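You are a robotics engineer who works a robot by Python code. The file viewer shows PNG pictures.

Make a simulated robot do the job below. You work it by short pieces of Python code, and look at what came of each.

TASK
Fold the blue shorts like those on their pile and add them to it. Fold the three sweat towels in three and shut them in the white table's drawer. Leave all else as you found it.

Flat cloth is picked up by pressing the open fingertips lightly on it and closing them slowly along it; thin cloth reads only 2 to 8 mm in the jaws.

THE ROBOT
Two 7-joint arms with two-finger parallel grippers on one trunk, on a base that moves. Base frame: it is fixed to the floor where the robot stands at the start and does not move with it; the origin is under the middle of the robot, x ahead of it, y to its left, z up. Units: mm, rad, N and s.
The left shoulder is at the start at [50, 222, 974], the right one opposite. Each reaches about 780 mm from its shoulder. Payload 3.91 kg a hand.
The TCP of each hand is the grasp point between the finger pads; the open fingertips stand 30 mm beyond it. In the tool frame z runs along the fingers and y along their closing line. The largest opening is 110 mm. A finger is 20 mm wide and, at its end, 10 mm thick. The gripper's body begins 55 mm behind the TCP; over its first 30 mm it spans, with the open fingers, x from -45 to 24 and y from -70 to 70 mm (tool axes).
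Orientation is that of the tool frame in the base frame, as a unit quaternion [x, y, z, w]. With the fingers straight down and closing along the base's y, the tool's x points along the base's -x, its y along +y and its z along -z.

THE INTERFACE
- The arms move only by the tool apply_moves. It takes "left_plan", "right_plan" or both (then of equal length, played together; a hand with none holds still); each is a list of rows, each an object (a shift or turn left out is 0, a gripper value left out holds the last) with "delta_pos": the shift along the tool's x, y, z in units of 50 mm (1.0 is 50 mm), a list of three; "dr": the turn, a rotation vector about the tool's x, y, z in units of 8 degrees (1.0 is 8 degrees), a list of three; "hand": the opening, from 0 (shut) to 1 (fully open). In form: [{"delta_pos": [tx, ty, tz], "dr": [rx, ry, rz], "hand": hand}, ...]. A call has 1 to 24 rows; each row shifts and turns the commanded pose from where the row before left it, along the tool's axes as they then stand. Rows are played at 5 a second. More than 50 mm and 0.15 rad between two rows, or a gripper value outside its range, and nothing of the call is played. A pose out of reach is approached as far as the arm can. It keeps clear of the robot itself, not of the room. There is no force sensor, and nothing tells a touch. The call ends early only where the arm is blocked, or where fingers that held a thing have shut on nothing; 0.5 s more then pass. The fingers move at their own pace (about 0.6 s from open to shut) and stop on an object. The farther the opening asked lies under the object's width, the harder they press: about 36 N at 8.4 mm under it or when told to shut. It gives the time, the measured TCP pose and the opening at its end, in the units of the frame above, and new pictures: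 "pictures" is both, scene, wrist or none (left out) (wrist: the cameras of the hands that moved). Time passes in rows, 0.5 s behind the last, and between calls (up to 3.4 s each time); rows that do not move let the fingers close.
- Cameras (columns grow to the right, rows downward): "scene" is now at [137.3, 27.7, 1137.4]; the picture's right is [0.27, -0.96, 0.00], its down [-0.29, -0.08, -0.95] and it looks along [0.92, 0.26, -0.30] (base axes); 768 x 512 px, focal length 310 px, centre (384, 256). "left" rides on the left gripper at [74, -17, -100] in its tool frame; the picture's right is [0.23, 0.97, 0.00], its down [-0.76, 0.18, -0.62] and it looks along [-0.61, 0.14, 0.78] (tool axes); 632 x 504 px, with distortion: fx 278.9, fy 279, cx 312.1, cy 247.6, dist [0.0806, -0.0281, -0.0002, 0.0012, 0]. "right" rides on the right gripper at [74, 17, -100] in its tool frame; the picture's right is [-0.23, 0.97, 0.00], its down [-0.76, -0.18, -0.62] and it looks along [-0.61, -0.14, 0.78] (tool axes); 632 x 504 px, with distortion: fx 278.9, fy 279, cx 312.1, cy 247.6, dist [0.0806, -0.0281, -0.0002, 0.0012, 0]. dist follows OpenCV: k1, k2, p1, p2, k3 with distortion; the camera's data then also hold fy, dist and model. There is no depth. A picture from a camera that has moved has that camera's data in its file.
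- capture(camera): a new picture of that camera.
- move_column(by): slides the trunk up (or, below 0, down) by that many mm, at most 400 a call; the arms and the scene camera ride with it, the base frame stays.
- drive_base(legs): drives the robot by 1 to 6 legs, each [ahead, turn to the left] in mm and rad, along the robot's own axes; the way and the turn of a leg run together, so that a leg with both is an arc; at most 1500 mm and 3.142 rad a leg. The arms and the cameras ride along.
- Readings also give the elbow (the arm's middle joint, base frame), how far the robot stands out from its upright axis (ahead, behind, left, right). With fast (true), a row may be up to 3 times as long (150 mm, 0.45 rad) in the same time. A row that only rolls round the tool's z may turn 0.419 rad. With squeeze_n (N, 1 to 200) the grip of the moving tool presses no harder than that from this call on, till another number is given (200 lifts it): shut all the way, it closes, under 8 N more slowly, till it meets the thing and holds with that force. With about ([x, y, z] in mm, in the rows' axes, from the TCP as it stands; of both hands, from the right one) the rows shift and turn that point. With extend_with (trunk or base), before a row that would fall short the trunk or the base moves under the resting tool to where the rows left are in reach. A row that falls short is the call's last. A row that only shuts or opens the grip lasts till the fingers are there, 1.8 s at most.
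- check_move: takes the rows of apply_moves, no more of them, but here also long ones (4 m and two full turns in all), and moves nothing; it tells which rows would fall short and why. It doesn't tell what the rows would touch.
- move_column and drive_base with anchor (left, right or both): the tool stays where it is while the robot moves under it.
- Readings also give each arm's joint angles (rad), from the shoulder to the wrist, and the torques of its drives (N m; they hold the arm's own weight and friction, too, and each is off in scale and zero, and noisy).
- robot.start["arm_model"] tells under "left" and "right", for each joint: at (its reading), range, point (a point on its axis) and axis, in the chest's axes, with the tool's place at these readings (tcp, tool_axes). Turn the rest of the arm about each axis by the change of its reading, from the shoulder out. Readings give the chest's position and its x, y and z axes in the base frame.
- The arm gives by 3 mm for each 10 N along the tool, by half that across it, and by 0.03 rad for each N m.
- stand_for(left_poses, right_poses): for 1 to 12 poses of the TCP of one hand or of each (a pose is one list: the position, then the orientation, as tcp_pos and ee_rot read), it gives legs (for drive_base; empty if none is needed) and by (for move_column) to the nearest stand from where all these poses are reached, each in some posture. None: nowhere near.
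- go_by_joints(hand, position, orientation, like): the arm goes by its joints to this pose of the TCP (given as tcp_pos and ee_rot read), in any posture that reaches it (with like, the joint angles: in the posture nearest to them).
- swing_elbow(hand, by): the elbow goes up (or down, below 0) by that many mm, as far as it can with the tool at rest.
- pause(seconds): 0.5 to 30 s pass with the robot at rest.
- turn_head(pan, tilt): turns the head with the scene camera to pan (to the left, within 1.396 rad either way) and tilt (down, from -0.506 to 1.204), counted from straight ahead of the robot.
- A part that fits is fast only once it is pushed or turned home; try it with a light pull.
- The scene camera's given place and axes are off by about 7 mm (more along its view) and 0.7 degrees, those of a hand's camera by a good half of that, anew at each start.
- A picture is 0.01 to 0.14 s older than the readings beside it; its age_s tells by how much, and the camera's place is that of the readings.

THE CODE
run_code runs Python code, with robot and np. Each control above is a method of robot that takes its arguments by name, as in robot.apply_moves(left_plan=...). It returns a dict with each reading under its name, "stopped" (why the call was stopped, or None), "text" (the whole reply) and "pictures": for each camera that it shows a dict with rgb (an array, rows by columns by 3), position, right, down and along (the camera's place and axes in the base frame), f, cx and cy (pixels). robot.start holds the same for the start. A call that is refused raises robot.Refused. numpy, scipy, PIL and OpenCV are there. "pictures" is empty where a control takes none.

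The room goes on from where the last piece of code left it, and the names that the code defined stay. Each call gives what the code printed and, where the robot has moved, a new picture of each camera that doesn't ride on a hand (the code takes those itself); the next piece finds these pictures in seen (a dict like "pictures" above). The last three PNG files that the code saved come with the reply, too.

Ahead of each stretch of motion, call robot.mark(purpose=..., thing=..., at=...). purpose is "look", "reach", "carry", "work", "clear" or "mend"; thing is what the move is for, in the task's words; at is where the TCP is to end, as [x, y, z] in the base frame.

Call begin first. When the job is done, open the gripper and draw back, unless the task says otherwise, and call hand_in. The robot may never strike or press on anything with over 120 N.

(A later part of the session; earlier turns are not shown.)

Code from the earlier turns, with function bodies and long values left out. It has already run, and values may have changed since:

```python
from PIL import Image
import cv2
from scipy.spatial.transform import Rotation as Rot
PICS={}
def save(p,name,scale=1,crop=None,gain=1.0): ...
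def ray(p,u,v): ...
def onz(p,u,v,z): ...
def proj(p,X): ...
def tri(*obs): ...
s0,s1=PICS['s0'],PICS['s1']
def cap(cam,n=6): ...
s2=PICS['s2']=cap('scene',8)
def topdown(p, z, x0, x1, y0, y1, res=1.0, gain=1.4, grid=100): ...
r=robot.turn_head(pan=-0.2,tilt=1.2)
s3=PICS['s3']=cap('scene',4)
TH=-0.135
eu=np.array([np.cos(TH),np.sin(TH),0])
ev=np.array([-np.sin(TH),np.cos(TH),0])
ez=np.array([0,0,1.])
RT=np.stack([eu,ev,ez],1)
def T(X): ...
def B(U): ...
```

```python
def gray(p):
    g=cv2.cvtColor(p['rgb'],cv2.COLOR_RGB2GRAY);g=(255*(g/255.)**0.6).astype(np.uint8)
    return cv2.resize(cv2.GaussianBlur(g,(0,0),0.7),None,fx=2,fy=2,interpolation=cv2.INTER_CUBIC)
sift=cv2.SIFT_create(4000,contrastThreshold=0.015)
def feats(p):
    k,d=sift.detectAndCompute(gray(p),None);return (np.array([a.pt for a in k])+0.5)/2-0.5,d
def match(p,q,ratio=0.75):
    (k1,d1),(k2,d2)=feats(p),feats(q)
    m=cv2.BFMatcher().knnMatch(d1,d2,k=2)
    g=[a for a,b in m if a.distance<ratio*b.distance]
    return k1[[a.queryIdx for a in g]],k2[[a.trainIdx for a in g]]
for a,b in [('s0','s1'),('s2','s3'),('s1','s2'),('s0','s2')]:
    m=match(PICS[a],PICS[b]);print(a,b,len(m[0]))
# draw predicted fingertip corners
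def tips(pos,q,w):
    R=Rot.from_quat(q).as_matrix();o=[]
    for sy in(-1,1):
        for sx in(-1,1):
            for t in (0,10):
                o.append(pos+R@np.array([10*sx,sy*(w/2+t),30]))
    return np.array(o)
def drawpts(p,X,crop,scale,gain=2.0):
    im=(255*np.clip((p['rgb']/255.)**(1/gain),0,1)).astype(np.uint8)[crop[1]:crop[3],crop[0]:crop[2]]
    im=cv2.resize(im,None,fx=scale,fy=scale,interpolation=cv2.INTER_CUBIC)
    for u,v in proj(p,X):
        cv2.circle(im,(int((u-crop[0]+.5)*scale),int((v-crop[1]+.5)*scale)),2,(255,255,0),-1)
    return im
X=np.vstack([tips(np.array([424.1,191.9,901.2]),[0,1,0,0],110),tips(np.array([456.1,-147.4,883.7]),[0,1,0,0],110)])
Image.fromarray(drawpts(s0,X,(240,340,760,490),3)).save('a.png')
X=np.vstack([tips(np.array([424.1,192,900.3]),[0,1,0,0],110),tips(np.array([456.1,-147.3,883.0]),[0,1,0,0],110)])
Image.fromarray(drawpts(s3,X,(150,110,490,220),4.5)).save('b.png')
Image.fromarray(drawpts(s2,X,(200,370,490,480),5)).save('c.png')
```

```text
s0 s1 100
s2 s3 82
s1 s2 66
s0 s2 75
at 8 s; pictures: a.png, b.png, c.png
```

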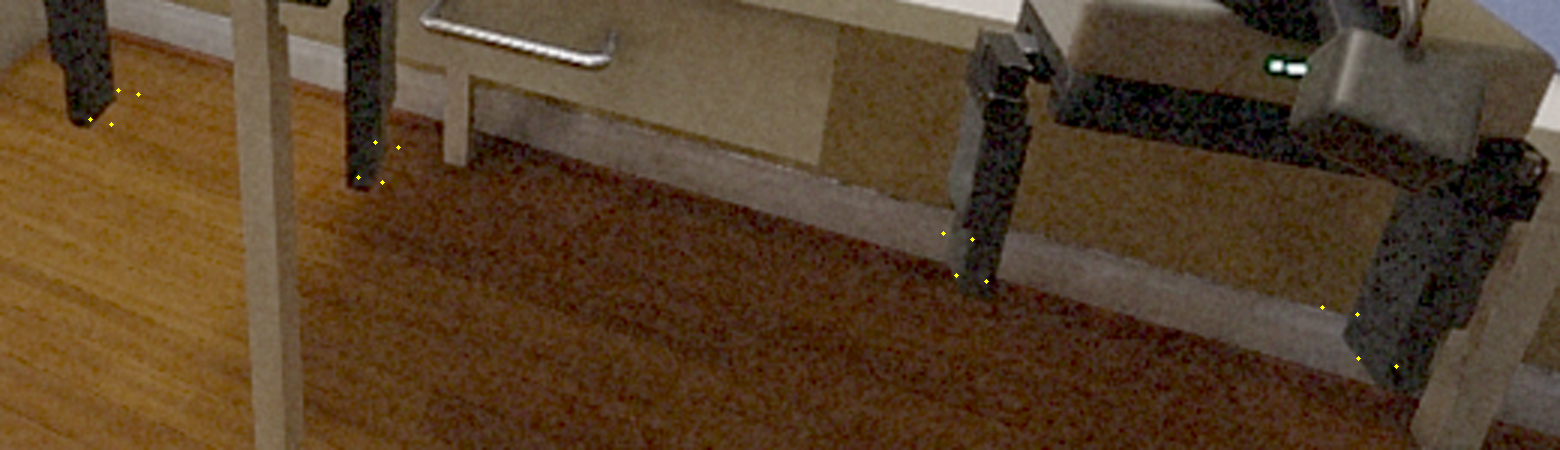

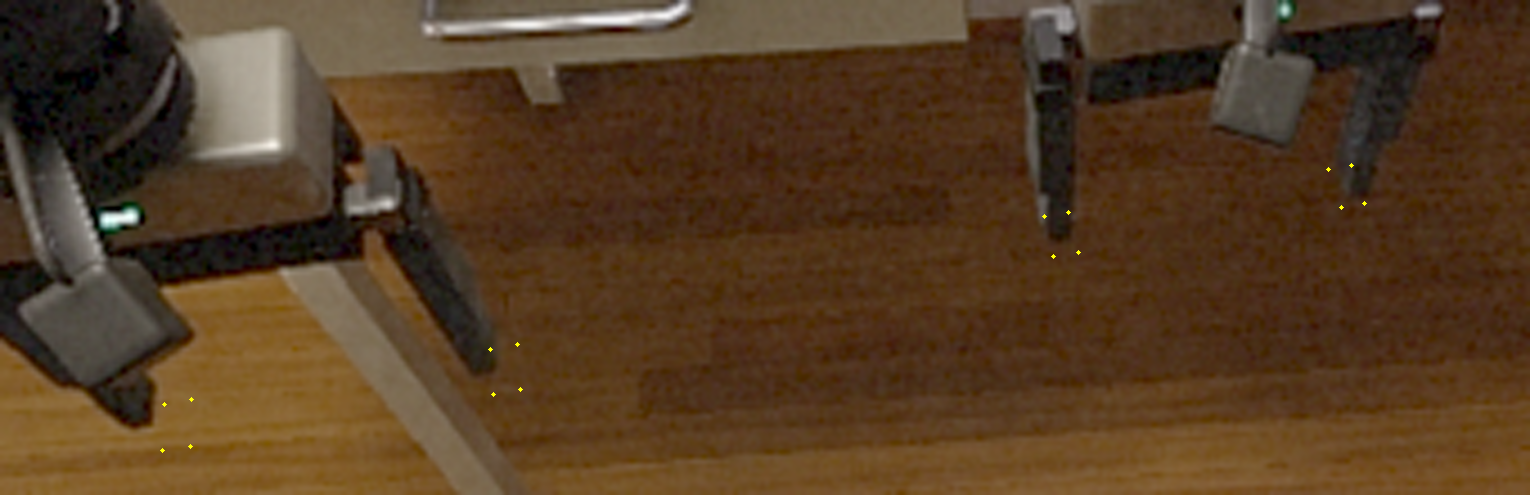

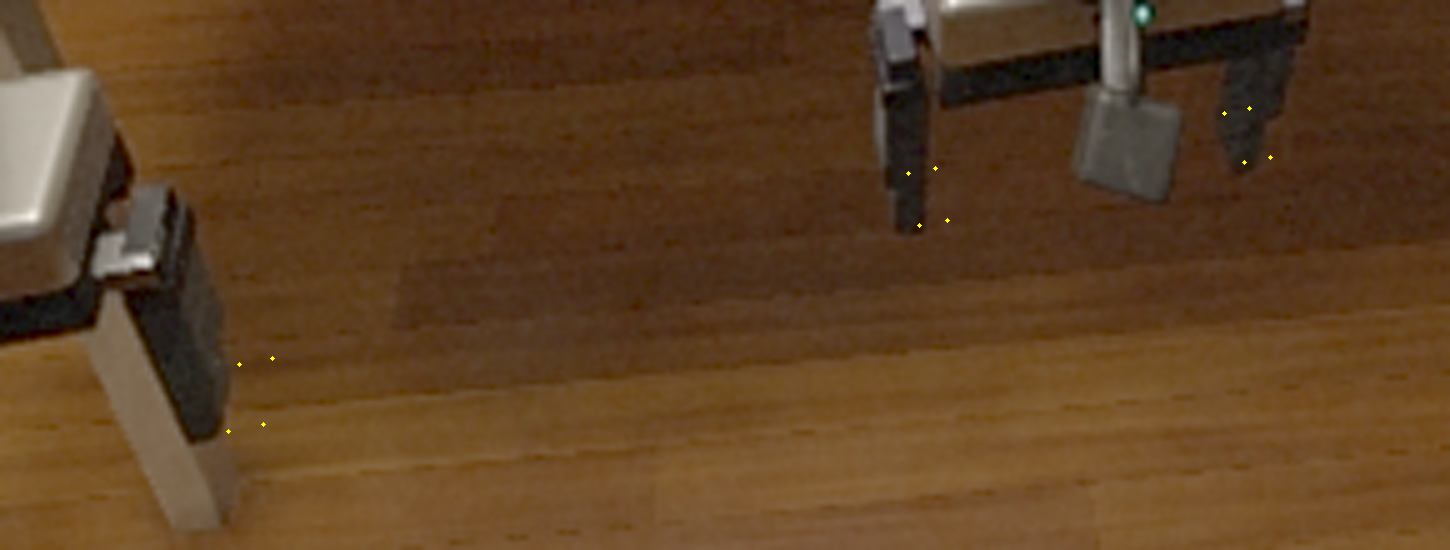

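```python
from scipy.optimize import least_squares
def corr(p,c):
    R=np.stack([p['right'],p['down'],p['along']],1)
    R2=R@Rot.from_rotvec(c[:3]).as_matrix()
    q=dict(p);q['right'],q['down'],q['along']=R2.T;q['position']=np.array(p['position'])+R@c[3:6];return q
def rays(p,uv):
    uv=np.array(uv,float).reshape(-1,2)
    if 'dist' in p and p['dist'] is not None:
        K=np.array([[p['f'],0,p['cx']],[0,p.get('fy',p['f']),p['cy']],[0,0,1]])
        xy=cv2.undistortPoints(uv[:,None],K,np.array(p['dist']))[:,0]
    else: xy=(uv-[p['cx'],p['cy']])/p['f']
    d=np.array(p['along'])+xy[:,:1]*p['right']+xy[:,1:]*p['down']
    return d/np.linalg.norm(d,axis=1,keepdims=True)
MAT={(a,b):match(PICS[a],PICS[b]) for a,b in [('s0','s1'),('s2','s3'),('s1','s2'),('s0','s2'),('s1','s3'),('s0','s3')]}
L0=np.array([424.1,191.9,901.2]);R0=np.array([456.1,-147.4,883.7]);L2=np.array([424.1,192,900.3]);R2_=np.array([456.1,-147.3,883.0])
def ft(c,s): return c+[-9,s*60,-30]
KN=[('s0',ft(L0,1),266.2,381.8),('s0',ft(L0,-1),359.8,402.5),('s0',ft(R0,1),565.2,437.8),('s0',ft(R0,-1),705.5,469.8),
('s3',ft(L2,1),180.2,204.2),('s3',ft(L2,-1),257.1,192.6),('s3',ft(R2_,1),385.1,162.8),('s3',ft(R2_,-1),451.1,153.3),
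('s2',ft(L2,-1),240.9,457.5),('s2',ft(R2_,1),381.3,416.3),('s2',ft(R2_,-1),448.1,403.9)]
def epi(p,q,a,b):
    d1,d2=rays(p,a),rays(q,b);t=q['position']-p['position'];t/=np.linalg.norm(t)
    n1=np.cross(t,d1);n2=np.cross(t,d2)
    return np.sum(n1*d2,1)/np.sqrt(np.sum(n1**2,1)+np.sum(n2**2,1))*310
def res(c,masks=None,split=False):
    P={k:corr(PICS[k],c) for k in('s0','s1','s2','s3')};o=[]
    for (a,b),m in MAT.items():
        e=epi(P[a],P[b],*m)
        o.append(e if masks is None else e[masks[a,b]]/0.5)
    if split: return o
    o.append(np.concatenate([proj(P[k],X)[0]-[u,v] for k,X,u,v in KN])/1.0)
    o.append(c[:3]/0.012);o.append(c[3:]/7)
    return np.concatenate(o)
c=np.zeros(6)
for th in (6,3,1.5,1.2):
    masks={k:np.abs(e)<th for k,e in zip(MAT,res(c,split=True))}
    c=least_squares(res,c,args=(masks,),loss='soft_l1',x_scale=[.01]*3+[5]*3).x
    print(np.degrees(c[:3]),c[3:],[int(m.sum()) for m in masks.values()])
print(res(c,masks)[-28:-6].reshape(-1,2).T)
CS=c
s0,s1,s2,s3=[corr(PICS[k],CS) for k in('s0','s1','s2','s3')]
print(tri((s0,392.5,237.5),(s1,104,206),(s2,234,219)))
print('shorts corner',tri((s0,454,307),(s1,198,266),(s2,306.5,305),(s3,295.5,53)))
print(tri((s0,511,257),(s1,260,201),(s2,350.5,226)))
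print('wood corner',tri((s1,520,244),(s3,625.5,67.5)))
print('handle L',tri((s0,380.5,348),(s1,113.5,343),(s2,249.5,357.5),(s3,244.5,116)))
print('handle R',tri((s0,441,361),(s1,201,326),(s2,304.5,353),(s3,302.5,113)))
print('drawer BR',tri((s0,513,395),(s1,283,327),(s2,362.5,355.5),(s3,364.5,118.5)))
```

```text
[-0.14  0.3  -0.68] [ 1.1  -2.07 10.93] [51, 55, 25, 21, 26, 31]
[-0.15  0.3  -0.69] [ 1.01 -1.69 11.7 ] [47, 53, 20, 20, 22, 30]
[-0.11  0.31 -0.68] [ 0.88 -0.43 12.41] [47, 52, 16, 18, 20, 26]
[-0.09  0.31 -0.67] [ 0.88 -0.13 12.43] [44, 51, 16, 16, 20, 25]
[[-0.13 -1.46 -0.61 -1.52  1.36  0.32  0.19 -0.6  -0.67  0.8   0.15]
 [ 0.36  0.68  1.57  0.22  0.34  0.01  0.31 -0.28  0.64  0.48  0.39]]
(array([1460.62,  356.61,  798.39]), [0.444189830169958, 0.38358506470513076, 0.16352937145364066])
shorts corner (array([818.04,  47.66, 810.68]), [1.0988885379111168, 1.00118755232101, 0.8191016118822775, 1.4585469491788143])
(array([1292.21, -123.41,  805.36]), [0.8510340852820587, 0.7865117995884916, 0.36826027550626433])
wood corner (array([ 662.25, -710.17,  787.79]), [0.9335941290217531, 0.9335941290215947])
handle L (array([752.5 , 203.07, 714.72]), [2.3039848137581713, 1.8714647970241167, 1.1144326576965864, 1.7270806569969284])
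handle R (array([737.26,  61.75, 717.18]), [0.7259940629370258, 2.885763775529779, 0.5325744810727294, 1.7978880604774339])
drawer BR (array([757.02, -93.4 , 650.29]), [1.109068849648212, 0.10857055886715945, 0.6109740204939738, 0.5666668482192773])
at 8 s; pictures: none, as the robot has not moved
```

```python
ZT=800.
pts=np.array([onz(p,u,v,ZT) for p,u,v in [(s2,165,330),(s2,395,317),(s3,160,81),(s3,400,69),(s3,702,53)]])
k=np.polyfit(pts[:,1],pts[:,0],1);print(k,np.polyval(k,pts[:,1])-pts[:,0])
a,b=onz(s2,234,219,ZT),onz(s2,533,211,ZT);print(a,b,(a-b)[0]/(a-b)[1])
TH=-np.arctan((k[0]+(a-b)[0]/(a-b)[1])/2);print(TH)
eu=np.array([np.cos(TH),np.sin(TH),0]);ev=np.array([-np.sin(TH),np.cos(TH),0])
RT=np.stack([eu,ev,ez],1)
def scap(n=6):
    return corr(cap('scene',n),CS)
def tdown(p,z,u0,u1,v0,v1,res=1.0,gain=1.4,grid=100,marks=None):
    q=dict(p)
    for k in('position','right','down','along'): q[k]=T(p[k])
    im=topdown(q,z,u0,u1,v0,v1,res,gain,grid)
    if marks is not None:
        for m in marks: cv2.circle(im,(int((v1-m[1])/res),int((u1-m[0])/res)),3,(255,0,0),-1)
    return im
def put(im,name): Image.fromarray(im).save(name+'.png')
put(tdown(s2,805,600,1500,-900,650,1.0),'a')
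print('wood',T([662.25,-710.17,787.79]),T(onz(s3,723,258,788)))
print('handle',T([752.5,203.07,714.72]),T([737.26,61.75,717.18]),T([757.02,-93.4,650.29]))
print(T(pts),T(a),T(b))
```

```text
[  0.11 758.1 ] [ 0.21 -1.24 -0.18  1.19  0.03]
[1456.65  355.34  800.  ] [1313.43 -972.12  800.  ] 0.10788898867892557
-0.10793424208301405
wood [ 734.9  -634.7   787.79] [ 249.43 -635.31  788.  ]
handle [726.25 282.95 714.72] [726.32 140.81 717.18] [762.68 -11.31 650.29]
[[ 753.66  474.46  800.  ]
 [ 754.84  -99.78  800.  ]
 [ 754.03  437.35  800.  ]
 [ 752.42  -98.84  800.  ]
 [ 753.24 -821.62  800.  ]] [1409.9   510.19  800.  ] [1410.51 -824.98  800.  ]
at 8 s; pictures: a.png
```

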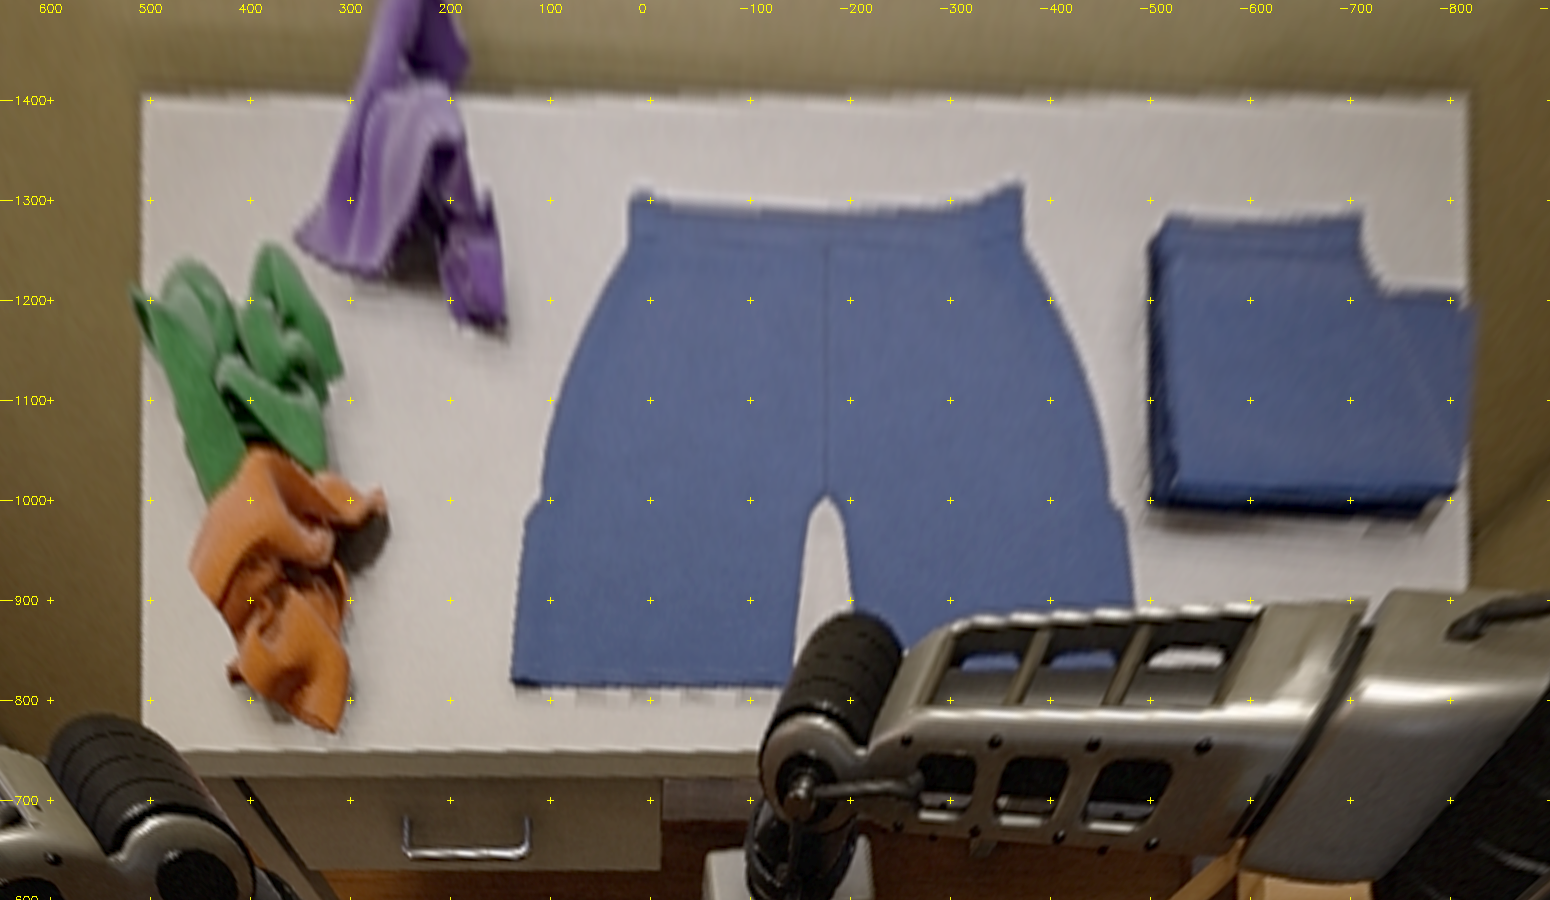

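```python
AM=robot.start['arm_model']
class Arm:
    def __init__(s,m):
        s.q0=np.array(m['at']);s.rng=np.array(m['range']);s.P=np.array(m['point']);s.A=np.array(m['axis']);s.A/=np.linalg.norm(s.A,axis=1)[:,None]
        s.tcp=np.array(m['tcp']);s.R0=Rot.from_matrix(np.array(m['tool_axes']).T).as_matrix()
        s.K=[np.array([[0,-a[2],a[1]],[a[2],0,-a[0]],[-a[1],a[0],0]]) for a in s.A];s.K2=[k@k for k in s.K]
    def fk(s,q):
        R=np.eye(3);t=np.zeros(3);P=[];A=[]
        for i in range(7):
            P.append(R@s.P[i]+t);A.append(R@s.A[i])
            d=q[i]-s.q0[i];Ri=np.eye(3)+np.sin(d)*s.K[i]+(1-np.cos(d))*s.K2[i]
            t=t+R@(s.P[i]-Ri@s.P[i]);R=R@Ri
        return R@s.tcp+t,R@s.R0,np.array(P),np.array(A)
    def ik(s,p,Rg,q,it=60):
        q=np.array(q,float)
        for k in range(it):
            x,R,P,A=s.fk(q)
            e=np.r_[(p-x)/300,Rot.from_matrix(Rg@R.T).as_rotvec()]
            if np.linalg.norm(e)<1e-3: break
            J=np.vstack([np.cross(A,x-P).T/300,A.T])
            lo=s.rng[:,0]+0.05;hi=s.rng[:,1]-0.05
            dq=J.T@np.linalg.solve(J@J.T+0.003*np.eye(6),e)
            blk=((q<=lo+1e-6)&(dq<0))|((q>=hi-1e-6)&(dq>0))
            if blk.any():
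                J[:,blk]=0;dq=J.T@np.linalg.solve(J@J.T+0.003*np.eye(6),e)
            q=np.clip(q+dq/max(1,np.abs(dq).max()/0.3),lo,hi)
        return q,np.linalg.norm(e),P
ARM={h:Arm(AM[h]) for h in('left','right')}
print(ARM['left'].fk([1.463,0.761,-1.909,1.772,1.401,-1.185,1.059])[:2])
for h in ARM:
    a=ARM[h];best=0
    for e in np.linspace(0.035,2.5,12):
        q=a.q0.copy();q[3]=e;x,R,P,A=a.fk(q);print(h,round(e,2),round(np.linalg.norm(P[5]-P[1])),end=' | ')
    print()
def ori(yaw=0,tilt=0,roll=0):
    # in table axes. yaw: heading of the hand (0: closing along v, camera on the -u side); tilt>0: fingertips lead along heading; roll about heading axis
    R=Rot.from_euler('z',yaw)*Rot.from_euler('x',roll)*Rot.from_euler('y',-tilt)*Rot.from_quat([0,1,0,0])
    return R.as_matrix()
print(ori(0,0.5))
```

```text
(array([ 424.06,  192.18, -332.74]), array([[-1., -0.,  0.],
       [-0.,  1.,  0.],
       [-0.,  0., -1.]]))
left 0.04 586 | left 0.26 586 | left 0.48 578 | left 0.71 563 | left 0.93 541 | left 1.16 512 | left 1.38 477 | left 1.6 436 | left 1.83 389 | left 2.05 338 | left 2.28 282 | left 2.5 223 | 
right 0.04 586 | right 0.26 586 | right 0.48 578 | right 0.71 563 | right 0.93 541 | right 1.16 512 | right 1.38 477 | right 1.6 436 | right 1.83 389 | right 2.05 338 | right 2.28 282 | right 2.5 223 | 
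[[-0.88  0.    0.48]
 [ 0.    1.    0.  ]
 [-0.48  0.   -0.88]]
at 8 s; pictures: none, as the robot has not moved
```

```python
from scipy.spatial.transform import Slerp
def segd(a,b,c,d,n=12):
    t=np.linspace(0,1,n)[:,None];P=a+(b-a)*t;Q=c+(d-c)*t
    return np.min(np.linalg.norm(P[:,None]-Q[None],axis=2))
def tochest(stand,U,R):
    uc,vc,h,z=stand;Rh=Rot.from_euler('z',h).as_matrix()
    return Rh.T@(np.array(U,float)-[uc,vc,z]),Rh.T@R
def wrist_d(hand,stand,U,R):
    p,Rc=tochest(stand,U,R);w=p-190*Rc[:,2]
    return np.linalg.norm(w-ARM[hand].P[1]),w
for st in [(585,-100,0.0,1050),(585,-100,-0.2,1050),(585,-100,-0.5,1050),(600,-130,-0.1,1050),(600,-130,-0.35,1050),(600,-160,-0.15,1050),(600,-160,0.0,1050)]:
    o=[]
    for U in [(1260,15,830),(1260,-176,1000),(1260,-367,850)]:
        o.append([round(wrist_d('left',st,U,ori(y,0.75))[0]) for y in (0,-0.5)])
    print(st,o,tochest(st,(870,120,830),np.eye(3))[0],tochest(st,(870,-472,830),np.eye(3))[0])
help(robot.check_move)
```

```text
(585, -100, 0.0, 1050) [[513, 520], [585, 570], [699, 669]] [ 285.  220. -220.] [ 285. -372. -220.]
(585, -100, -0.2, 1050) [[469, 476], [541, 526], [659, 627]] [ 235.61  272.24 -220.  ] [ 353.22 -307.96 -220.  ]
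(585, -100, -0.5, 1050) [[407, 419], [474, 459], [593, 560]] [ 144.64  329.7  -220.  ] [ 428.46 -189.82 -220.  ]
(600, -130, -0.1, 1050) [[471, 481], [536, 522], [648, 618]] [ 243.69  275.71 -220.  ] [ 302.79 -313.34 -220.  ]
(600, -130, -0.35, 1050) [[418, 431], [480, 467], [594, 563]] [ 167.91  327.43 -220.  ] [ 370.9  -228.68 -220.  ]
(600, -160, -0.15, 1050) [[457, 471], [510, 501], [616, 588]] [ 225.13  317.2  -220.  ] [ 313.59 -268.15 -220.  ]
(600, -160, 0.0, 1050) [[490, 503], [544, 534], [647, 620]] [ 270.  280. -220.] [ 270. -312. -220.]
Help on function call in module __main__:

call(**given)
at 8 s; pictures: none, as the robot has not moved
```

```python
save(s0,'a',10,crop=(690,265,768,335),gain=1.7)
save(s1,'b',10,crop=(390,180,500,225),gain=1.7)
```

```text
at 8 s; pictures: a.png, b.png
```

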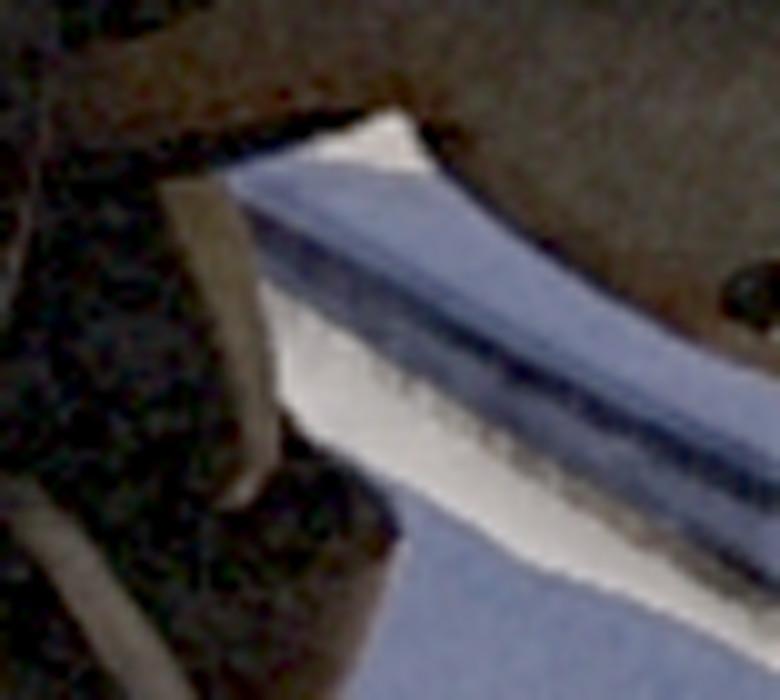

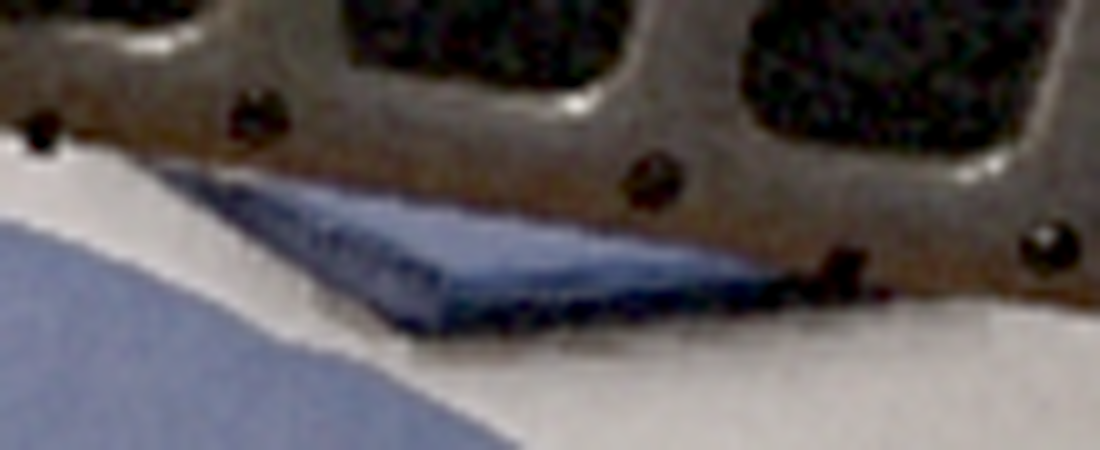

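```python
FL=Rot.from_euler('z',np.pi).as_matrix()
def orf(yaw=0,tilt=0,roll=0): return ori(yaw,tilt,roll)@FL
def sols(hand,p,R,n=60,seed=0):
    a=ARM[hand];rs=np.random.RandomState(seed);out=[]
    for i in range(n):
        q,e,P=a.ik(p,R,rs.uniform(a.rng[:,0],a.rng[:,1]),80)
        if e<3e-3: out.append((q,P))
    return out
def ik_el(hand,p,R,q,el,it=25):
    # ik with the elbow drawn towards point el
    a=ARM[hand]
    for k in range(it):
        q,e,P=a.ik(p,R,q,15)
        x,Rr,P,A=a.fk(q)
        J=np.vstack([np.cross(A,x-P).T/300,A.T]);n=np.linalg.svd(J)[2][-1]
        Je=np.cross(A[:3],P[3]-P[:3]).T@n[:3]
        s=Je@(el-P[3])/(np.linalg.norm(Je)*np.linalg.norm(el-P[3])+1e-9)
        if abs(s)<0.01: break
        q=np.clip(q+n*np.clip(s*0.5,-0.2,0.2),a.rng[:,0]+.05,a.rng[:,1]-.05)
    return a.ik(p,R,q,30)
def show(hand,st,U,R,n=40):
    p,Rc=tochest(st,U,R);S=sols(hand,p,Rc,n)
    S.sort(key=lambda s:(np.sign(s[0][5]),s[1][3][2]))
    for q,P in S[::max(1,len(S)//10)]: print('  ',q,'el',P[3].round(),'wr',P[5].round())
st=(590,-110,0,1120)
print('L far flipped');show('left',st,(1265,10,830),orf(0,0.7))
print('R near flipped');show('right',st,(835,115,830),orf(np.pi/2,0.7))
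print('R near default');show('right',st,(835,115,830),ori(np.pi/2,0.7))
st=(590,-110,-0.6,1120)
print('L far end');show('left',st,(1265,-362,850),orf(0,0.8))
print('R near end');show('right',st,(835,-467,850),orf(np.pi/2,0.7))
```

```text
L far flipped
   [ 0.79 -0.15 -0.12  1.   -0.16 -1.12 -2.94] el [ 273.  174. -192.] wr [ 553.  120. -145.]
   [ 0.8  -0.11 -0.2   1.   -0.1  -1.12 -2.89] el [ 275.  185. -192.] wr [ 553.  120. -145.]
   [ 0.84 -0.   -0.42  1.    0.06 -1.13 -2.75] el [ 283.  214. -186.] wr [ 553.  120. -145.]
   [ 0.98  0.19 -0.89  1.    0.39 -1.07 -2.48] el [ 302.  264. -154.] wr [ 553.  120. -145.]
   [ 0.98  0.19 -0.89  1.    0.39 -1.07 -2.48] el [ 302.  264. -154.] wr [ 553.  120. -145.]
   [ 1.04  0.23 -1.04  1.    0.48 -1.04 -2.4 ] el [ 309.  275. -139.] wr [ 552.  120. -145.]
   [ 1.16  0.28 -1.29  1.    0.64 -0.97 -2.28] el [ 319.  286. -112.] wr [ 553.  120. -145.]
   [ 1.41  0.28 -1.83  1.    0.95 -0.79 -2.05] el [337. 287. -51.] wr [ 553.  120. -145.]
   [ 1.69  0.1  -2.51  1.    1.4  -0.47 -1.82] el [347. 239.  20.] wr [ 553.  120. -145.]
   [ 0.79 -0.29  0.13  1.    2.81  1.08  0.06] el [ 268.  141. -187.] wr [ 552.  120. -145.]
   [ 0.8  -0.31  0.18  1.    2.77  1.08  0.03] el [ 267.  134. -185.] wr [ 552.  120. -145.]
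   [ 0.8  -0.35  0.25  1.    2.72  1.06 -0.01] el [ 266.  125. -181.] wr [ 552.  120. -145.]
   [ 0.96  0.17 -0.83  1.   -2.79  1.08  0.63] el [ 300.  259. -159.] wr [ 552.  120. -145.]
   [ 1.    0.2  -0.93  1.   -2.73  1.06  0.68] el [ 304.  267. -150.] wr [ 552.  120. -145.]
   [ 1.26  0.3  -1.51  1.   -2.38  0.91  0.96] el [327. 291. -88.] wr [ 552.  120. -145.]
   [ 1.28  0.3  -1.56  1.   -2.35  0.89  0.98] el [328. 291. -82.] wr [ 552.  120. -145.]
   [ 1.49  0.26 -1.99  1.   -2.09  0.72  1.16] el [341. 281. -32.] wr [ 552.  120. -145.]
R near flipped
   [ 0.27 -0.25 -1.06  1.75  0.41 -1.45  2.77] el [ 134. -132. -271.] wr [ 245.  103. -145.]
   [ 0.1  -0.35 -0.95  1.75  0.27 -1.51  2.58] el [  89. -105. -271.] wr [ 245.  102. -145.]
   [ 0.1  -0.35 -0.95  1.75  0.27 -1.51  2.58] el [  89. -105. -271.] wr [ 245.  103. -145.]
   [ 0.1  -0.35 -0.95  1.75  0.27 -1.51  2.58] el [  89. -105. -271.] wr [ 245.  103. -145.]
   [ 0.88 -0.07 -1.53  1.75  0.77 -1.08 -2.95] el [ 278. -181. -188.] wr [ 245.  103. -145.]
   [ 0.88 -0.07 -1.53  1.75  0.77 -1.08 -2.95] el [ 278. -181. -188.] wr [ 245.  103. -145.]
   [ 1.77 -0.35 -2.2   1.75  0.72 -0.35 -1.88] el [ 321. -105.   42.] wr [ 245.  103. -145.]
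   [ 0.17 -0.3  -0.99  1.75 -2.81  1.49 -0.48] el [ 109. -117. -273.] wr [ 245.  103. -145.]
   [ 0.38 -0.19 -1.14  1.75 -2.65  1.39 -0.26] el [ 165. -147. -265.] wr [ 245.  103. -145.]
   [ 0.73 -0.09 -1.41  1.75 -2.44  1.18  0.06] el [ 249. -177. -218.] wr [ 245.  103. -145.]
   [ 1.16 -0.09 -1.75  1.75 -2.27  0.86  0.43] el [ 319. -176. -121.] wr [ 245.  103. -145.]
R near default
   [ 0.22 -0.28 -1.03  1.75  0.37 -1.47 -0.42] el [ 121. -125. -273.] wr [ 245.  103. -145.]
   [ 0.1  -0.35 -0.95  1.75  0.27 -1.51 -0.56] el [  89. -105. -271.] wr [ 245.  103. -145.]
   [ 0.1  -0.35 -0.95  1.75  0.27 -1.51 -0.56] el [  89. -105. -271.] wr [ 245.  103. -145.]
   [ 0.3  -0.23 -1.09  1.75  0.44 -1.43 -0.33] el [ 145. -138. -270.] wr [ 245.  102. -145.]
   [ 0.7  -0.09 -1.39  1.75  0.69 -1.2   0.04] el [ 242. -175. -223.] wr [ 245.  102. -145.]
   [ 0.91 -0.07 -1.56  1.75  0.79 -1.05  0.22] el [ 284. -181. -180.] wr [ 245.  103. -145.]
   [ 1.53 -0.21 -2.03  1.75  0.89 -0.55  0.82] el [ 336. -141.  -20.] wr [ 245.  103. -145.]
   [ 1.77 -0.35 -2.2   1.75  0.72 -0.35  1.26] el [ 321. -105.   42.] wr [ 245.  103. -145.]
   [ 0.88 -0.07 -1.53  1.75 -2.37  1.08 -2.95] el [ 278. -181. -188.] wr [ 245.  102. -145.]
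   [ 0.88 -0.07 -1.53  1.75 -2.37  1.08 -2.95] el [ 278. -181. -188.] wr [ 245.  103. -145.]
   [ 0.88 -0.07 -1.53  1.75 -2.37  1.08 -2.95] el [ 278. -181. -188.] wr [ 245.  103. -145.]
   [ 0.93 -0.07 -1.57  1.75 -2.35  1.04 -2.91] el [ 286. -181. -177.] wr [ 245.  102. -145.]
   [ 1.33 -0.13 -1.88  1.75 -2.24  0.72 -2.56] el [ 332. -164.  -76.] wr [ 245.  103. -145.]
   [ 1.59 -0.24 -2.07  1.75 -2.27  0.5  -2.24] el [ 335. -133.   -5.] wr [ 245.  103. -145.]
   [ 1.62 -0.26 -2.1   1.75 -2.28  0.47 -2.19] el [ 333. -128.    4.] wr [ 245.  103. -145.]
L far end
   [ 1.   -0.19 -0.15  0.64 -0.6  -1.14 -2.18] el [ 306.  164. -141.] wr [ 587.   96. -138.]
   [ 1.   -0.22 -0.06  0.64 -0.68 -1.12 -2.21] el [ 305.  157. -141.] wr [ 587.   96. -138.]
   [ 1.   -0.23 -0.03  0.64 -0.71 -1.11 -2.22] el [ 304.  155. -141.] wr [ 587.   96. -138.]
   [ 1.   -0.24  0.02  0.64 -0.75 -1.1  -2.23] el [ 303.  151. -140.] wr [ 587.   96. -138.]
   [ 1.03 -0.1  -0.44  0.64 -0.35 -1.18 -2.09] el [ 312.  185. -137.] wr [ 587.   96. -138.]
   [ 1.04 -0.08 -0.5   0.64 -0.3  -1.19 -2.07] el [ 314.  190. -136.] wr [ 587.   96. -138.]
   [ 1.01 -0.34  0.33  0.64 -1.02 -1.02 -2.31] el [ 300.  129. -133.] wr [ 587.   96. -138.]
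   [ 1.18  0.06 -1.13  0.64  0.25 -1.19 -1.84] el [ 329.  223. -104.] wr [ 587.   96. -138.]
   [ 1.19  0.07 -1.16  0.64  0.28 -1.19 -1.83] el [ 330.  224. -103.] wr [ 587.   96. -138.]
   [ 1.58 -0.04 -2.49  0.64  1.43 -0.88 -1.52] el [347. 199. -15.] wr [ 587.   96. -138.]
   [ 1.   -0.2  -0.12  0.64  2.52  1.13  0.95] el [ 306.  162. -141.] wr [ 587.   96. -138.]
   [ 1.   -0.17 -0.2   0.64  2.59  1.15  0.97] el [ 307.  168. -141.] wr [ 587.   96. -138.]
   [ 1.   -0.25  0.05  0.64  2.37  1.09  0.9 ] el [ 303.  149. -140.] wr [ 587.   96. -138.]
   [ 1.   -0.29  0.16  0.64  2.27  1.07  0.87] el [ 301.  141. -139.] wr [ 587.   96. -138.]
   [ 1.24  0.08 -1.31  0.64 -2.74  1.17  1.36] el [334. 228. -93.] wr [ 587.   96. -138.]
   [ 1.31  0.09 -1.53  0.64 -2.55  1.14  1.43] el [338. 230. -77.] wr [ 587.   96. -138.]
   [ 1.43  0.07 -1.93  0.64 -2.22  1.05  1.54] el [344. 225. -48.] wr [ 587.   96. -138.]
R near end
   [ 0.6   0.5  -0.44  1.57  1.44 -1.96  1.67] el [ 215. -356. -209.] wr [ 473. -257. -125.]
   [ 0.62  0.52 -0.48  1.57  1.47 -1.92  1.67] el [ 216. -363. -204.] wr [ 473. -257. -125.]
   [ 0.67  0.6  -0.6   1.57  1.56 -1.83  1.67] el [ 219. -380. -188.] wr [ 473. -257. -125.]
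   [ 0.76  0.68 -0.77  1.57  1.67 -1.72  1.67] el [ 225. -399. -164.] wr [ 473. -257. -125.]
   [ 0.83  0.73 -0.89  1.57  1.74 -1.64  1.66] el [ 229. -410. -147.] wr [ 473. -257. -125.]
   [ 1.63  0.79 -2.08  1.57  2.4  -1.12  1.37] el [ 272. -421.    3.] wr [ 473. -257. -124.]
   [ 0.6   0.49 -0.44  1.57 -1.7   1.96 -1.48] el [ 215. -356. -209.] wr [ 473. -257. -125.]
   [ 0.6   0.49 -0.44  1.57 -1.7   1.96 -1.48] el [ 215. -356. -209.] wr [ 473. -257. -125.]
   [ 0.61  0.51 -0.46  1.57 -1.69  1.94 -1.47] el [ 215. -360. -207.] wr [ 473. -257. -125.]
   [ 0.61  0.51 -0.46  1.57 -1.68  1.94 -1.47] el [ 216. -360. -206.] wr [ 473. -257. -125.]
   [ 0.79  0.71 -0.83  1.57 -1.43  1.68 -1.48] el [ 227. -405. -156.] wr [ 473. -257. -125.]
   [ 0.87  0.76 -0.95  1.57 -1.36  1.61 -1.49] el [ 231. -414. -139.] wr [ 473. -257. -125.]
   [ 0.99  0.81 -1.14  1.57 -1.26  1.51 -1.52] el [ 238. -424. -113.] wr [ 473. -257. -125.]
   [ 1.53  0.82 -1.93  1.57 -0.84  1.18 -1.71] el [ 266. -427.  -16.] wr [ 473. -257. -125.]
   [ 1.78  0.71 -2.33  1.57 -0.54  1.03 -1.9 ] el [ 284. -404.   37.] wr [ 473. -257. -125.]
   [ 1.86  0.64 -2.46  1.57 -0.4   0.99 -2.  ] el [ 290. -390.   55.] wr [ 473. -257. -125.]
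at 8 s; pictures: none, as the robot has not moved
```

```python
from scipy.interpolate import PchipInterpolator
ST={};CMD={};LOG=[]
def upd(r,sync=None):
    global ST
    ST=r
    for h in (sync or []):
        CMD[h]=[T(r[h+'_tcp_pos']),RT.T@Rot.from_quat(r[h+'_ee_rot']).as_matrix(),CMD[h][2] if h in CMD else 110.]
def meas(h): return T(ST[h+'_tcp_pos']),RT.T@Rot.from_quat(ST[h+'_ee_rot']).as_matrix()
def stand():
    x,y,hd=ST['robot x, y, heading'];U=T([x,y,0]);return np.array([U[0],U[1],hd-TH,ST['chest position'][2]])
def rep():
    print('t',ST['t'],'stopped',ST['stopped'],'stand',stand())
    for h in('left','right'):
        p,R=meas(h);print(' ',h,p.round(1),'err',(p-CMD[h][0]).round(1),'rot err %.3f'%Rot.from_matrix(R@CMD[h][1].T).magnitude(),'grip',ST[h+'_grip_width'],'q',np.array(ST[h+'_joint angles']),'el',T(ST[h+'_elbow']).round())
def build(W,v=40,w=0.14,start=None,nmin=None):
    """W: {hand:[(pos,R,grip_mm or None),...]} same number of waypoints. returns {hand:[(p,R,g)]} one per row"""
    start=start or CMD;K={}
    for h,ws in W.items():
        k=[tuple(start[h])]
        for p,R,g in ws: k.append((k[-1][0] if p is None else np.array(p,float),k[-1][1] if R is None else R,k[-1][2] if g is None else g))
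        K[h]=k
    m=len(k)-1;vs=np.broadcast_to(v,m);nm=np.broadcast_to(nmin if nmin is not None else 0.3,m)
    dt=[max([nm[i]]+[max(np.linalg.norm(k[i+1][0]-k[i][0])/vs[i],Rot.from_matrix(k[i+1][1]@k[i][1].T).magnitude()/w) for k in K.values()]) for i in range(m)]
    t=np.r_[0,np.cumsum(dt)];n=int(np.ceil(t[-1]-1e-6))
    while True:
        ts=np.minimum(np.linspace(0,t[-1],n+1),t[-1]);out={};ok=True
        for h,k in K.items():
            P=PchipInterpolator(t,np.array([a[0] for a in k]))(ts);Rs=Slerp(t,Rot.from_matrix([a[1] for a in k]))(ts);G=np.interp(ts,t,[a[2] for a in k])
            if np.linalg.norm(np.diff(P,axis=0),axis=1).max()>49 or (Rs[1:]*Rs[:-1].inv()).magnitude().max()>0.148: ok=False
            out[h]=list(zip(P[1:],Rs[1:].as_matrix(),G[1:]))
        if ok: return out
        n+=1
def rows(poses,st):
    p0,R0=st[0],st[1];o=[]
    for p,R,g in poses:
        o.append(dict(delta_pos=(R0.T@(p-p0)/50).tolist(),dr=(Rot.from_matrix(R0.T@R).as_rotvec()/np.radians(8)).tolist(),hand=float(np.clip(g/110,0,1))));p0,R0=p,R
    return o
def play(PP,**kw):
    n=len(next(iter(PP.values())));k=int(np.ceil(n/24));cuts=np.linspace(0,n,k+1).round().astype(int)
    for a,b in zip(cuts[:-1],cuts[1:]):
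        args={h+'_plan':rows(ps[a:b],CMD[h]) for h,ps in PP.items()}
        r=robot.apply_moves(**args,**kw)
        for h,ps in PP.items(): CMD[h]=list(ps[b-1])
        upd(r);LOG.append(r['text'])
        bad=r['stopped'] is not None or max(np.linalg.norm(meas(h)[0]-CMD[h][0]) for h in PP)>15
        if bad: print('!!',r['text']);return False
    return True
def go(W,v=40,w=0.14,nmin=None,**kw): return play(build(W,v,w,nmin=nmin),**kw)
def check(PP):
    n=len(next(iter(PP.values())));idx=np.unique(np.linspace(0,n-1,min(n,24)).round().astype(int))
    r=robot.check_move(**{h+'_plan':rows([ps[i] for i in idx],CMD[h]) for h,ps in PP.items()})
    print(n,'rows:',r['text']);return r
upd(robot.capture(camera='scene'));print([k for k in ST])
```

```text
['stopped', 'text', 'taken', 'pictures']
at 8 s; pictures: none, as the robot has not moved
```

```python
upd(r,['left','right']);rep()
def rel(x,y,z,st=None):
    st=stand() if st is None else st;c,s=np.cos(st[2]),np.sin(st[2]);return np.array([st[0]+c*x-s*y,st[1]+s*x+c*y,z])
h0=stand()[2]
PP=build({'left':[(rel(470,270,940),ori(h0-np.pi/2),None),(rel(500,330,960),ori(h0-np.pi+1e-3),70)],
          'right':[(rel(400,-60,930),ori(h0-np.pi/4,-0.35),None),(rel(330,40,950),orf(h0+np.pi/2,0.7),70)]})
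check(PP)
```

```text
t 8.5 stopped None stand [  -1.88    0.6     0.11 1233.  ]
  left [400.9 236.5 901.1] err [0. 0. 0.] rot err 0.000 grip 110.1 q [ 1.46  0.76 -1.91  1.77  1.4  -1.19  1.06] el [ 230.  441. 1202.]
  right [469.3 -97.5 883.7] err [0. 0. 0.] rot err 0.000 grip 110.1 q [ 1.36  0.58 -1.8   1.57 -1.76  1.23 -2.1 ] el [ 340. -335. 1174.]
23 rows: every row is in reach
at 8 s; pictures: scene
```

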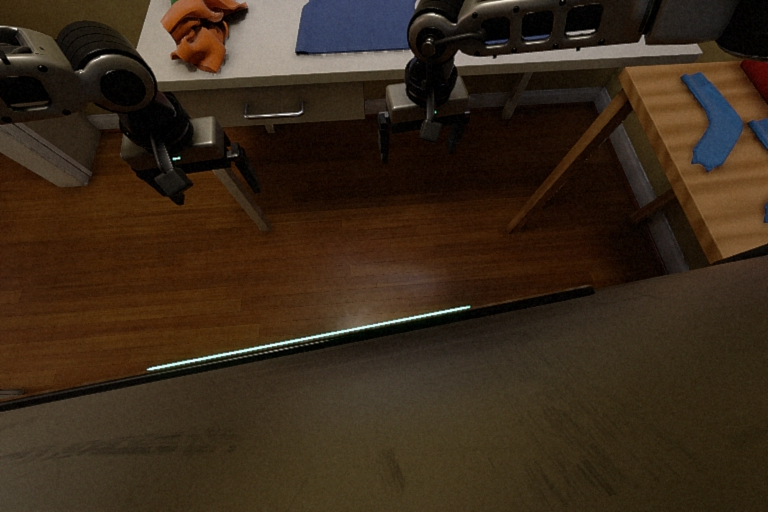

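```python
robot.mark(purpose='reach',thing='the blue shorts',at=B(rel(500,330,960)).tolist())
play(PP);rep()
pl=cap('left',3);pr=cap('right',3)
save(pl,'a',1.5,gain=1.5);save(pr,'b',1.5,gain=1.5)
PICS['l1']=pl;PICS['r1']=pr
```

```text
t 13.5 stopped None stand [  -1.88    0.6     0.11 1234.2 ]
  left [460.7 382.3 959.8] err [ 0.7  0.2 -0.2] rot err 0.009 grip 70.2 q [ 1.57  0.91 -1.85  1.42  1.62 -1.29 -2.65] el [ 198.  470. 1228.]
  right [321.8  76.4 950.7] err [-0.1  0.8  0.7] rot err 0.004 grip 70.2 q [ 1.14  0.57 -1.6   2.04 -1.94  0.81 -0.11] el [ 325. -333. 1124.]
at 13 s; pictures: scene, a.png, b.png
```

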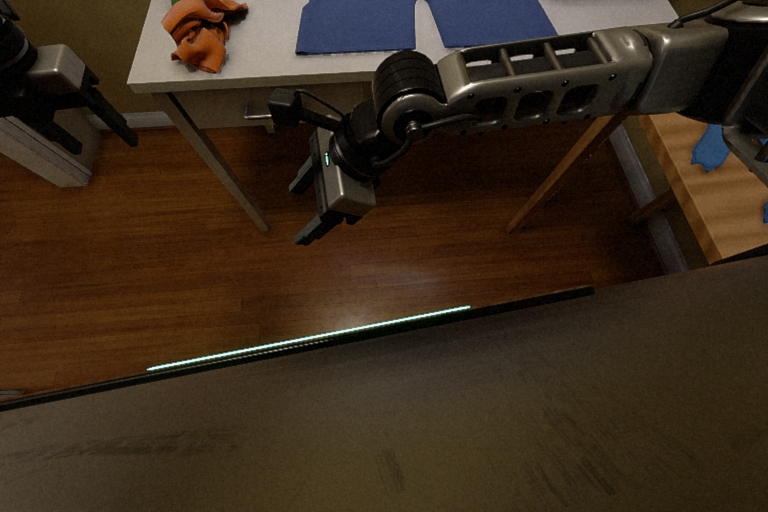

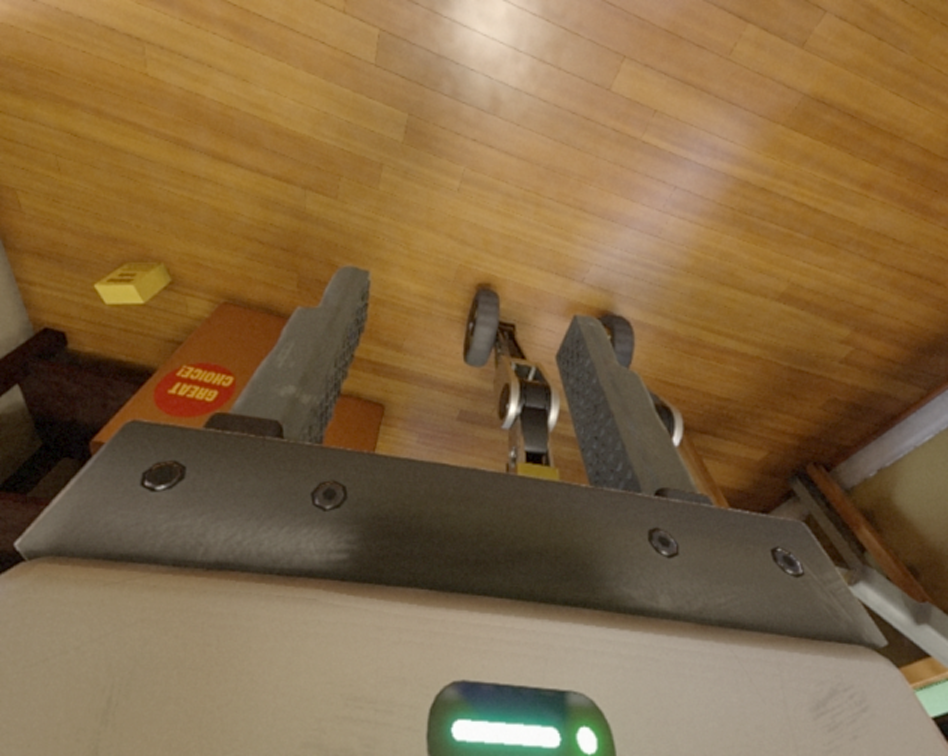

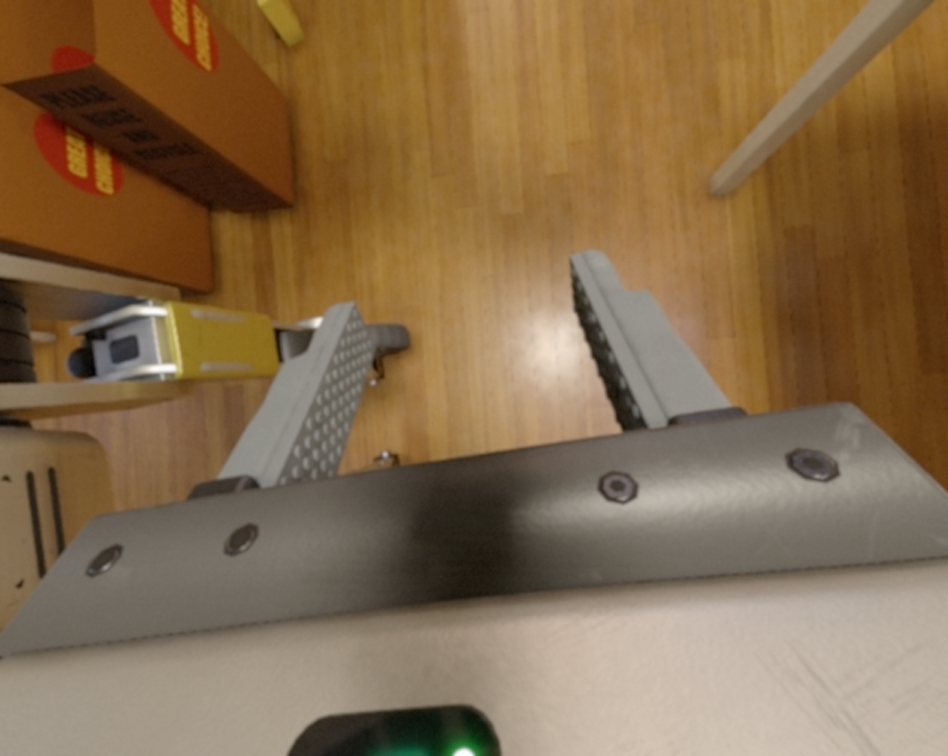

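```python
for n,(u,v) in dict(yellow=(133,283),box=(222,303),box2=(383,405),wheelL=(487,288),wheelR=(615,316)).items(): print(n,T(onz(pl,u/1.5,v/1.5,0)))
for n,(u,v) in dict(box=(295,205),box2=(213,288),wheelL=(408,337)).items(): print(n,T(onz(pr,u/1.5,v/1.5,0)))
for u,v in [(108,470),(100,440),(112,510),(175,305),(178,378),(275,315),(35,380)]:
    print((u,v),[onz(pr,u/1.5,v/1.5,z).round().tolist() for z in (950,900,850,800,700,500)])
save(pr,'a',5,crop=(0,150,200,450),gain=1.5)
```

```text
yellow [-279.32 1073.29    0.  ]
box [-266.18  857.38    0.  ]
box2 [-511.27  352.24    0.  ]
wheelL [ 25.88 171.18   0.  ]
wheelR [  61.01 -213.77    0.  ]
box [-264.65  582.66    0.  ]
box2 [-523.05  380.52    0.  ]
wheelL [ 24.78 198.61   0.  ]
(108, 470) [[203.0, 27.0, 950.0], [146.0, 25.0, 900.0], [89.0, 23.0, 850.0], [32.0, 21.0, 800.0], [-82.0, 17.0, 700.0], [-310.0, 8.0, 500.0]]
(100, 440) [[202.0, 38.0, 950.0], [144.0, 40.0, 900.0], [87.0, 42.0, 850.0], [29.0, 44.0, 800.0], [-86.0, 47.0, 700.0], [-316.0, 55.0, 500.0]]
(112, 510) [[203.0, 14.0, 950.0], [146.0, 7.0, 900.0], [88.0, -0.0, 850.0], [31.0, -8.0, 800.0], [-83.0, -23.0, 700.0], [-312.0, -52.0, 500.0]]
(175, 305) [[236.0, 77.0, 950.0], [192.0, 94.0, 900.0], [148.0, 112.0, 850.0], [104.0, 129.0, 800.0], [16.0, 164.0, 700.0], [-160.0, 235.0, 500.0]]
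(178, 378) [[233.0, 53.0, 950.0], [187.0, 61.0, 900.0], [142.0, 69.0, 850.0], [97.0, 77.0, 800.0], [7.0, 93.0, 700.0], [-174.0, 126.0, 500.0]]
(275, 315) [[269.0, 67.0, 950.0], [239.0, 80.0, 900.0], [208.0, 94.0, 850.0], [177.0, 108.0, 800.0], [116.0, 135.0, 700.0], [-7.0, 189.0, 500.0]]
(35, 380) [[181.0, 62.0, 950.0], [115.0, 73.0, 900.0], [49.0, 85.0, 850.0], [-17.0, 96.0, 800.0], [-148.0, 119.0, 700.0], [-412.0, 166.0, 500.0]]
at 13 s; pictures: a.png
```

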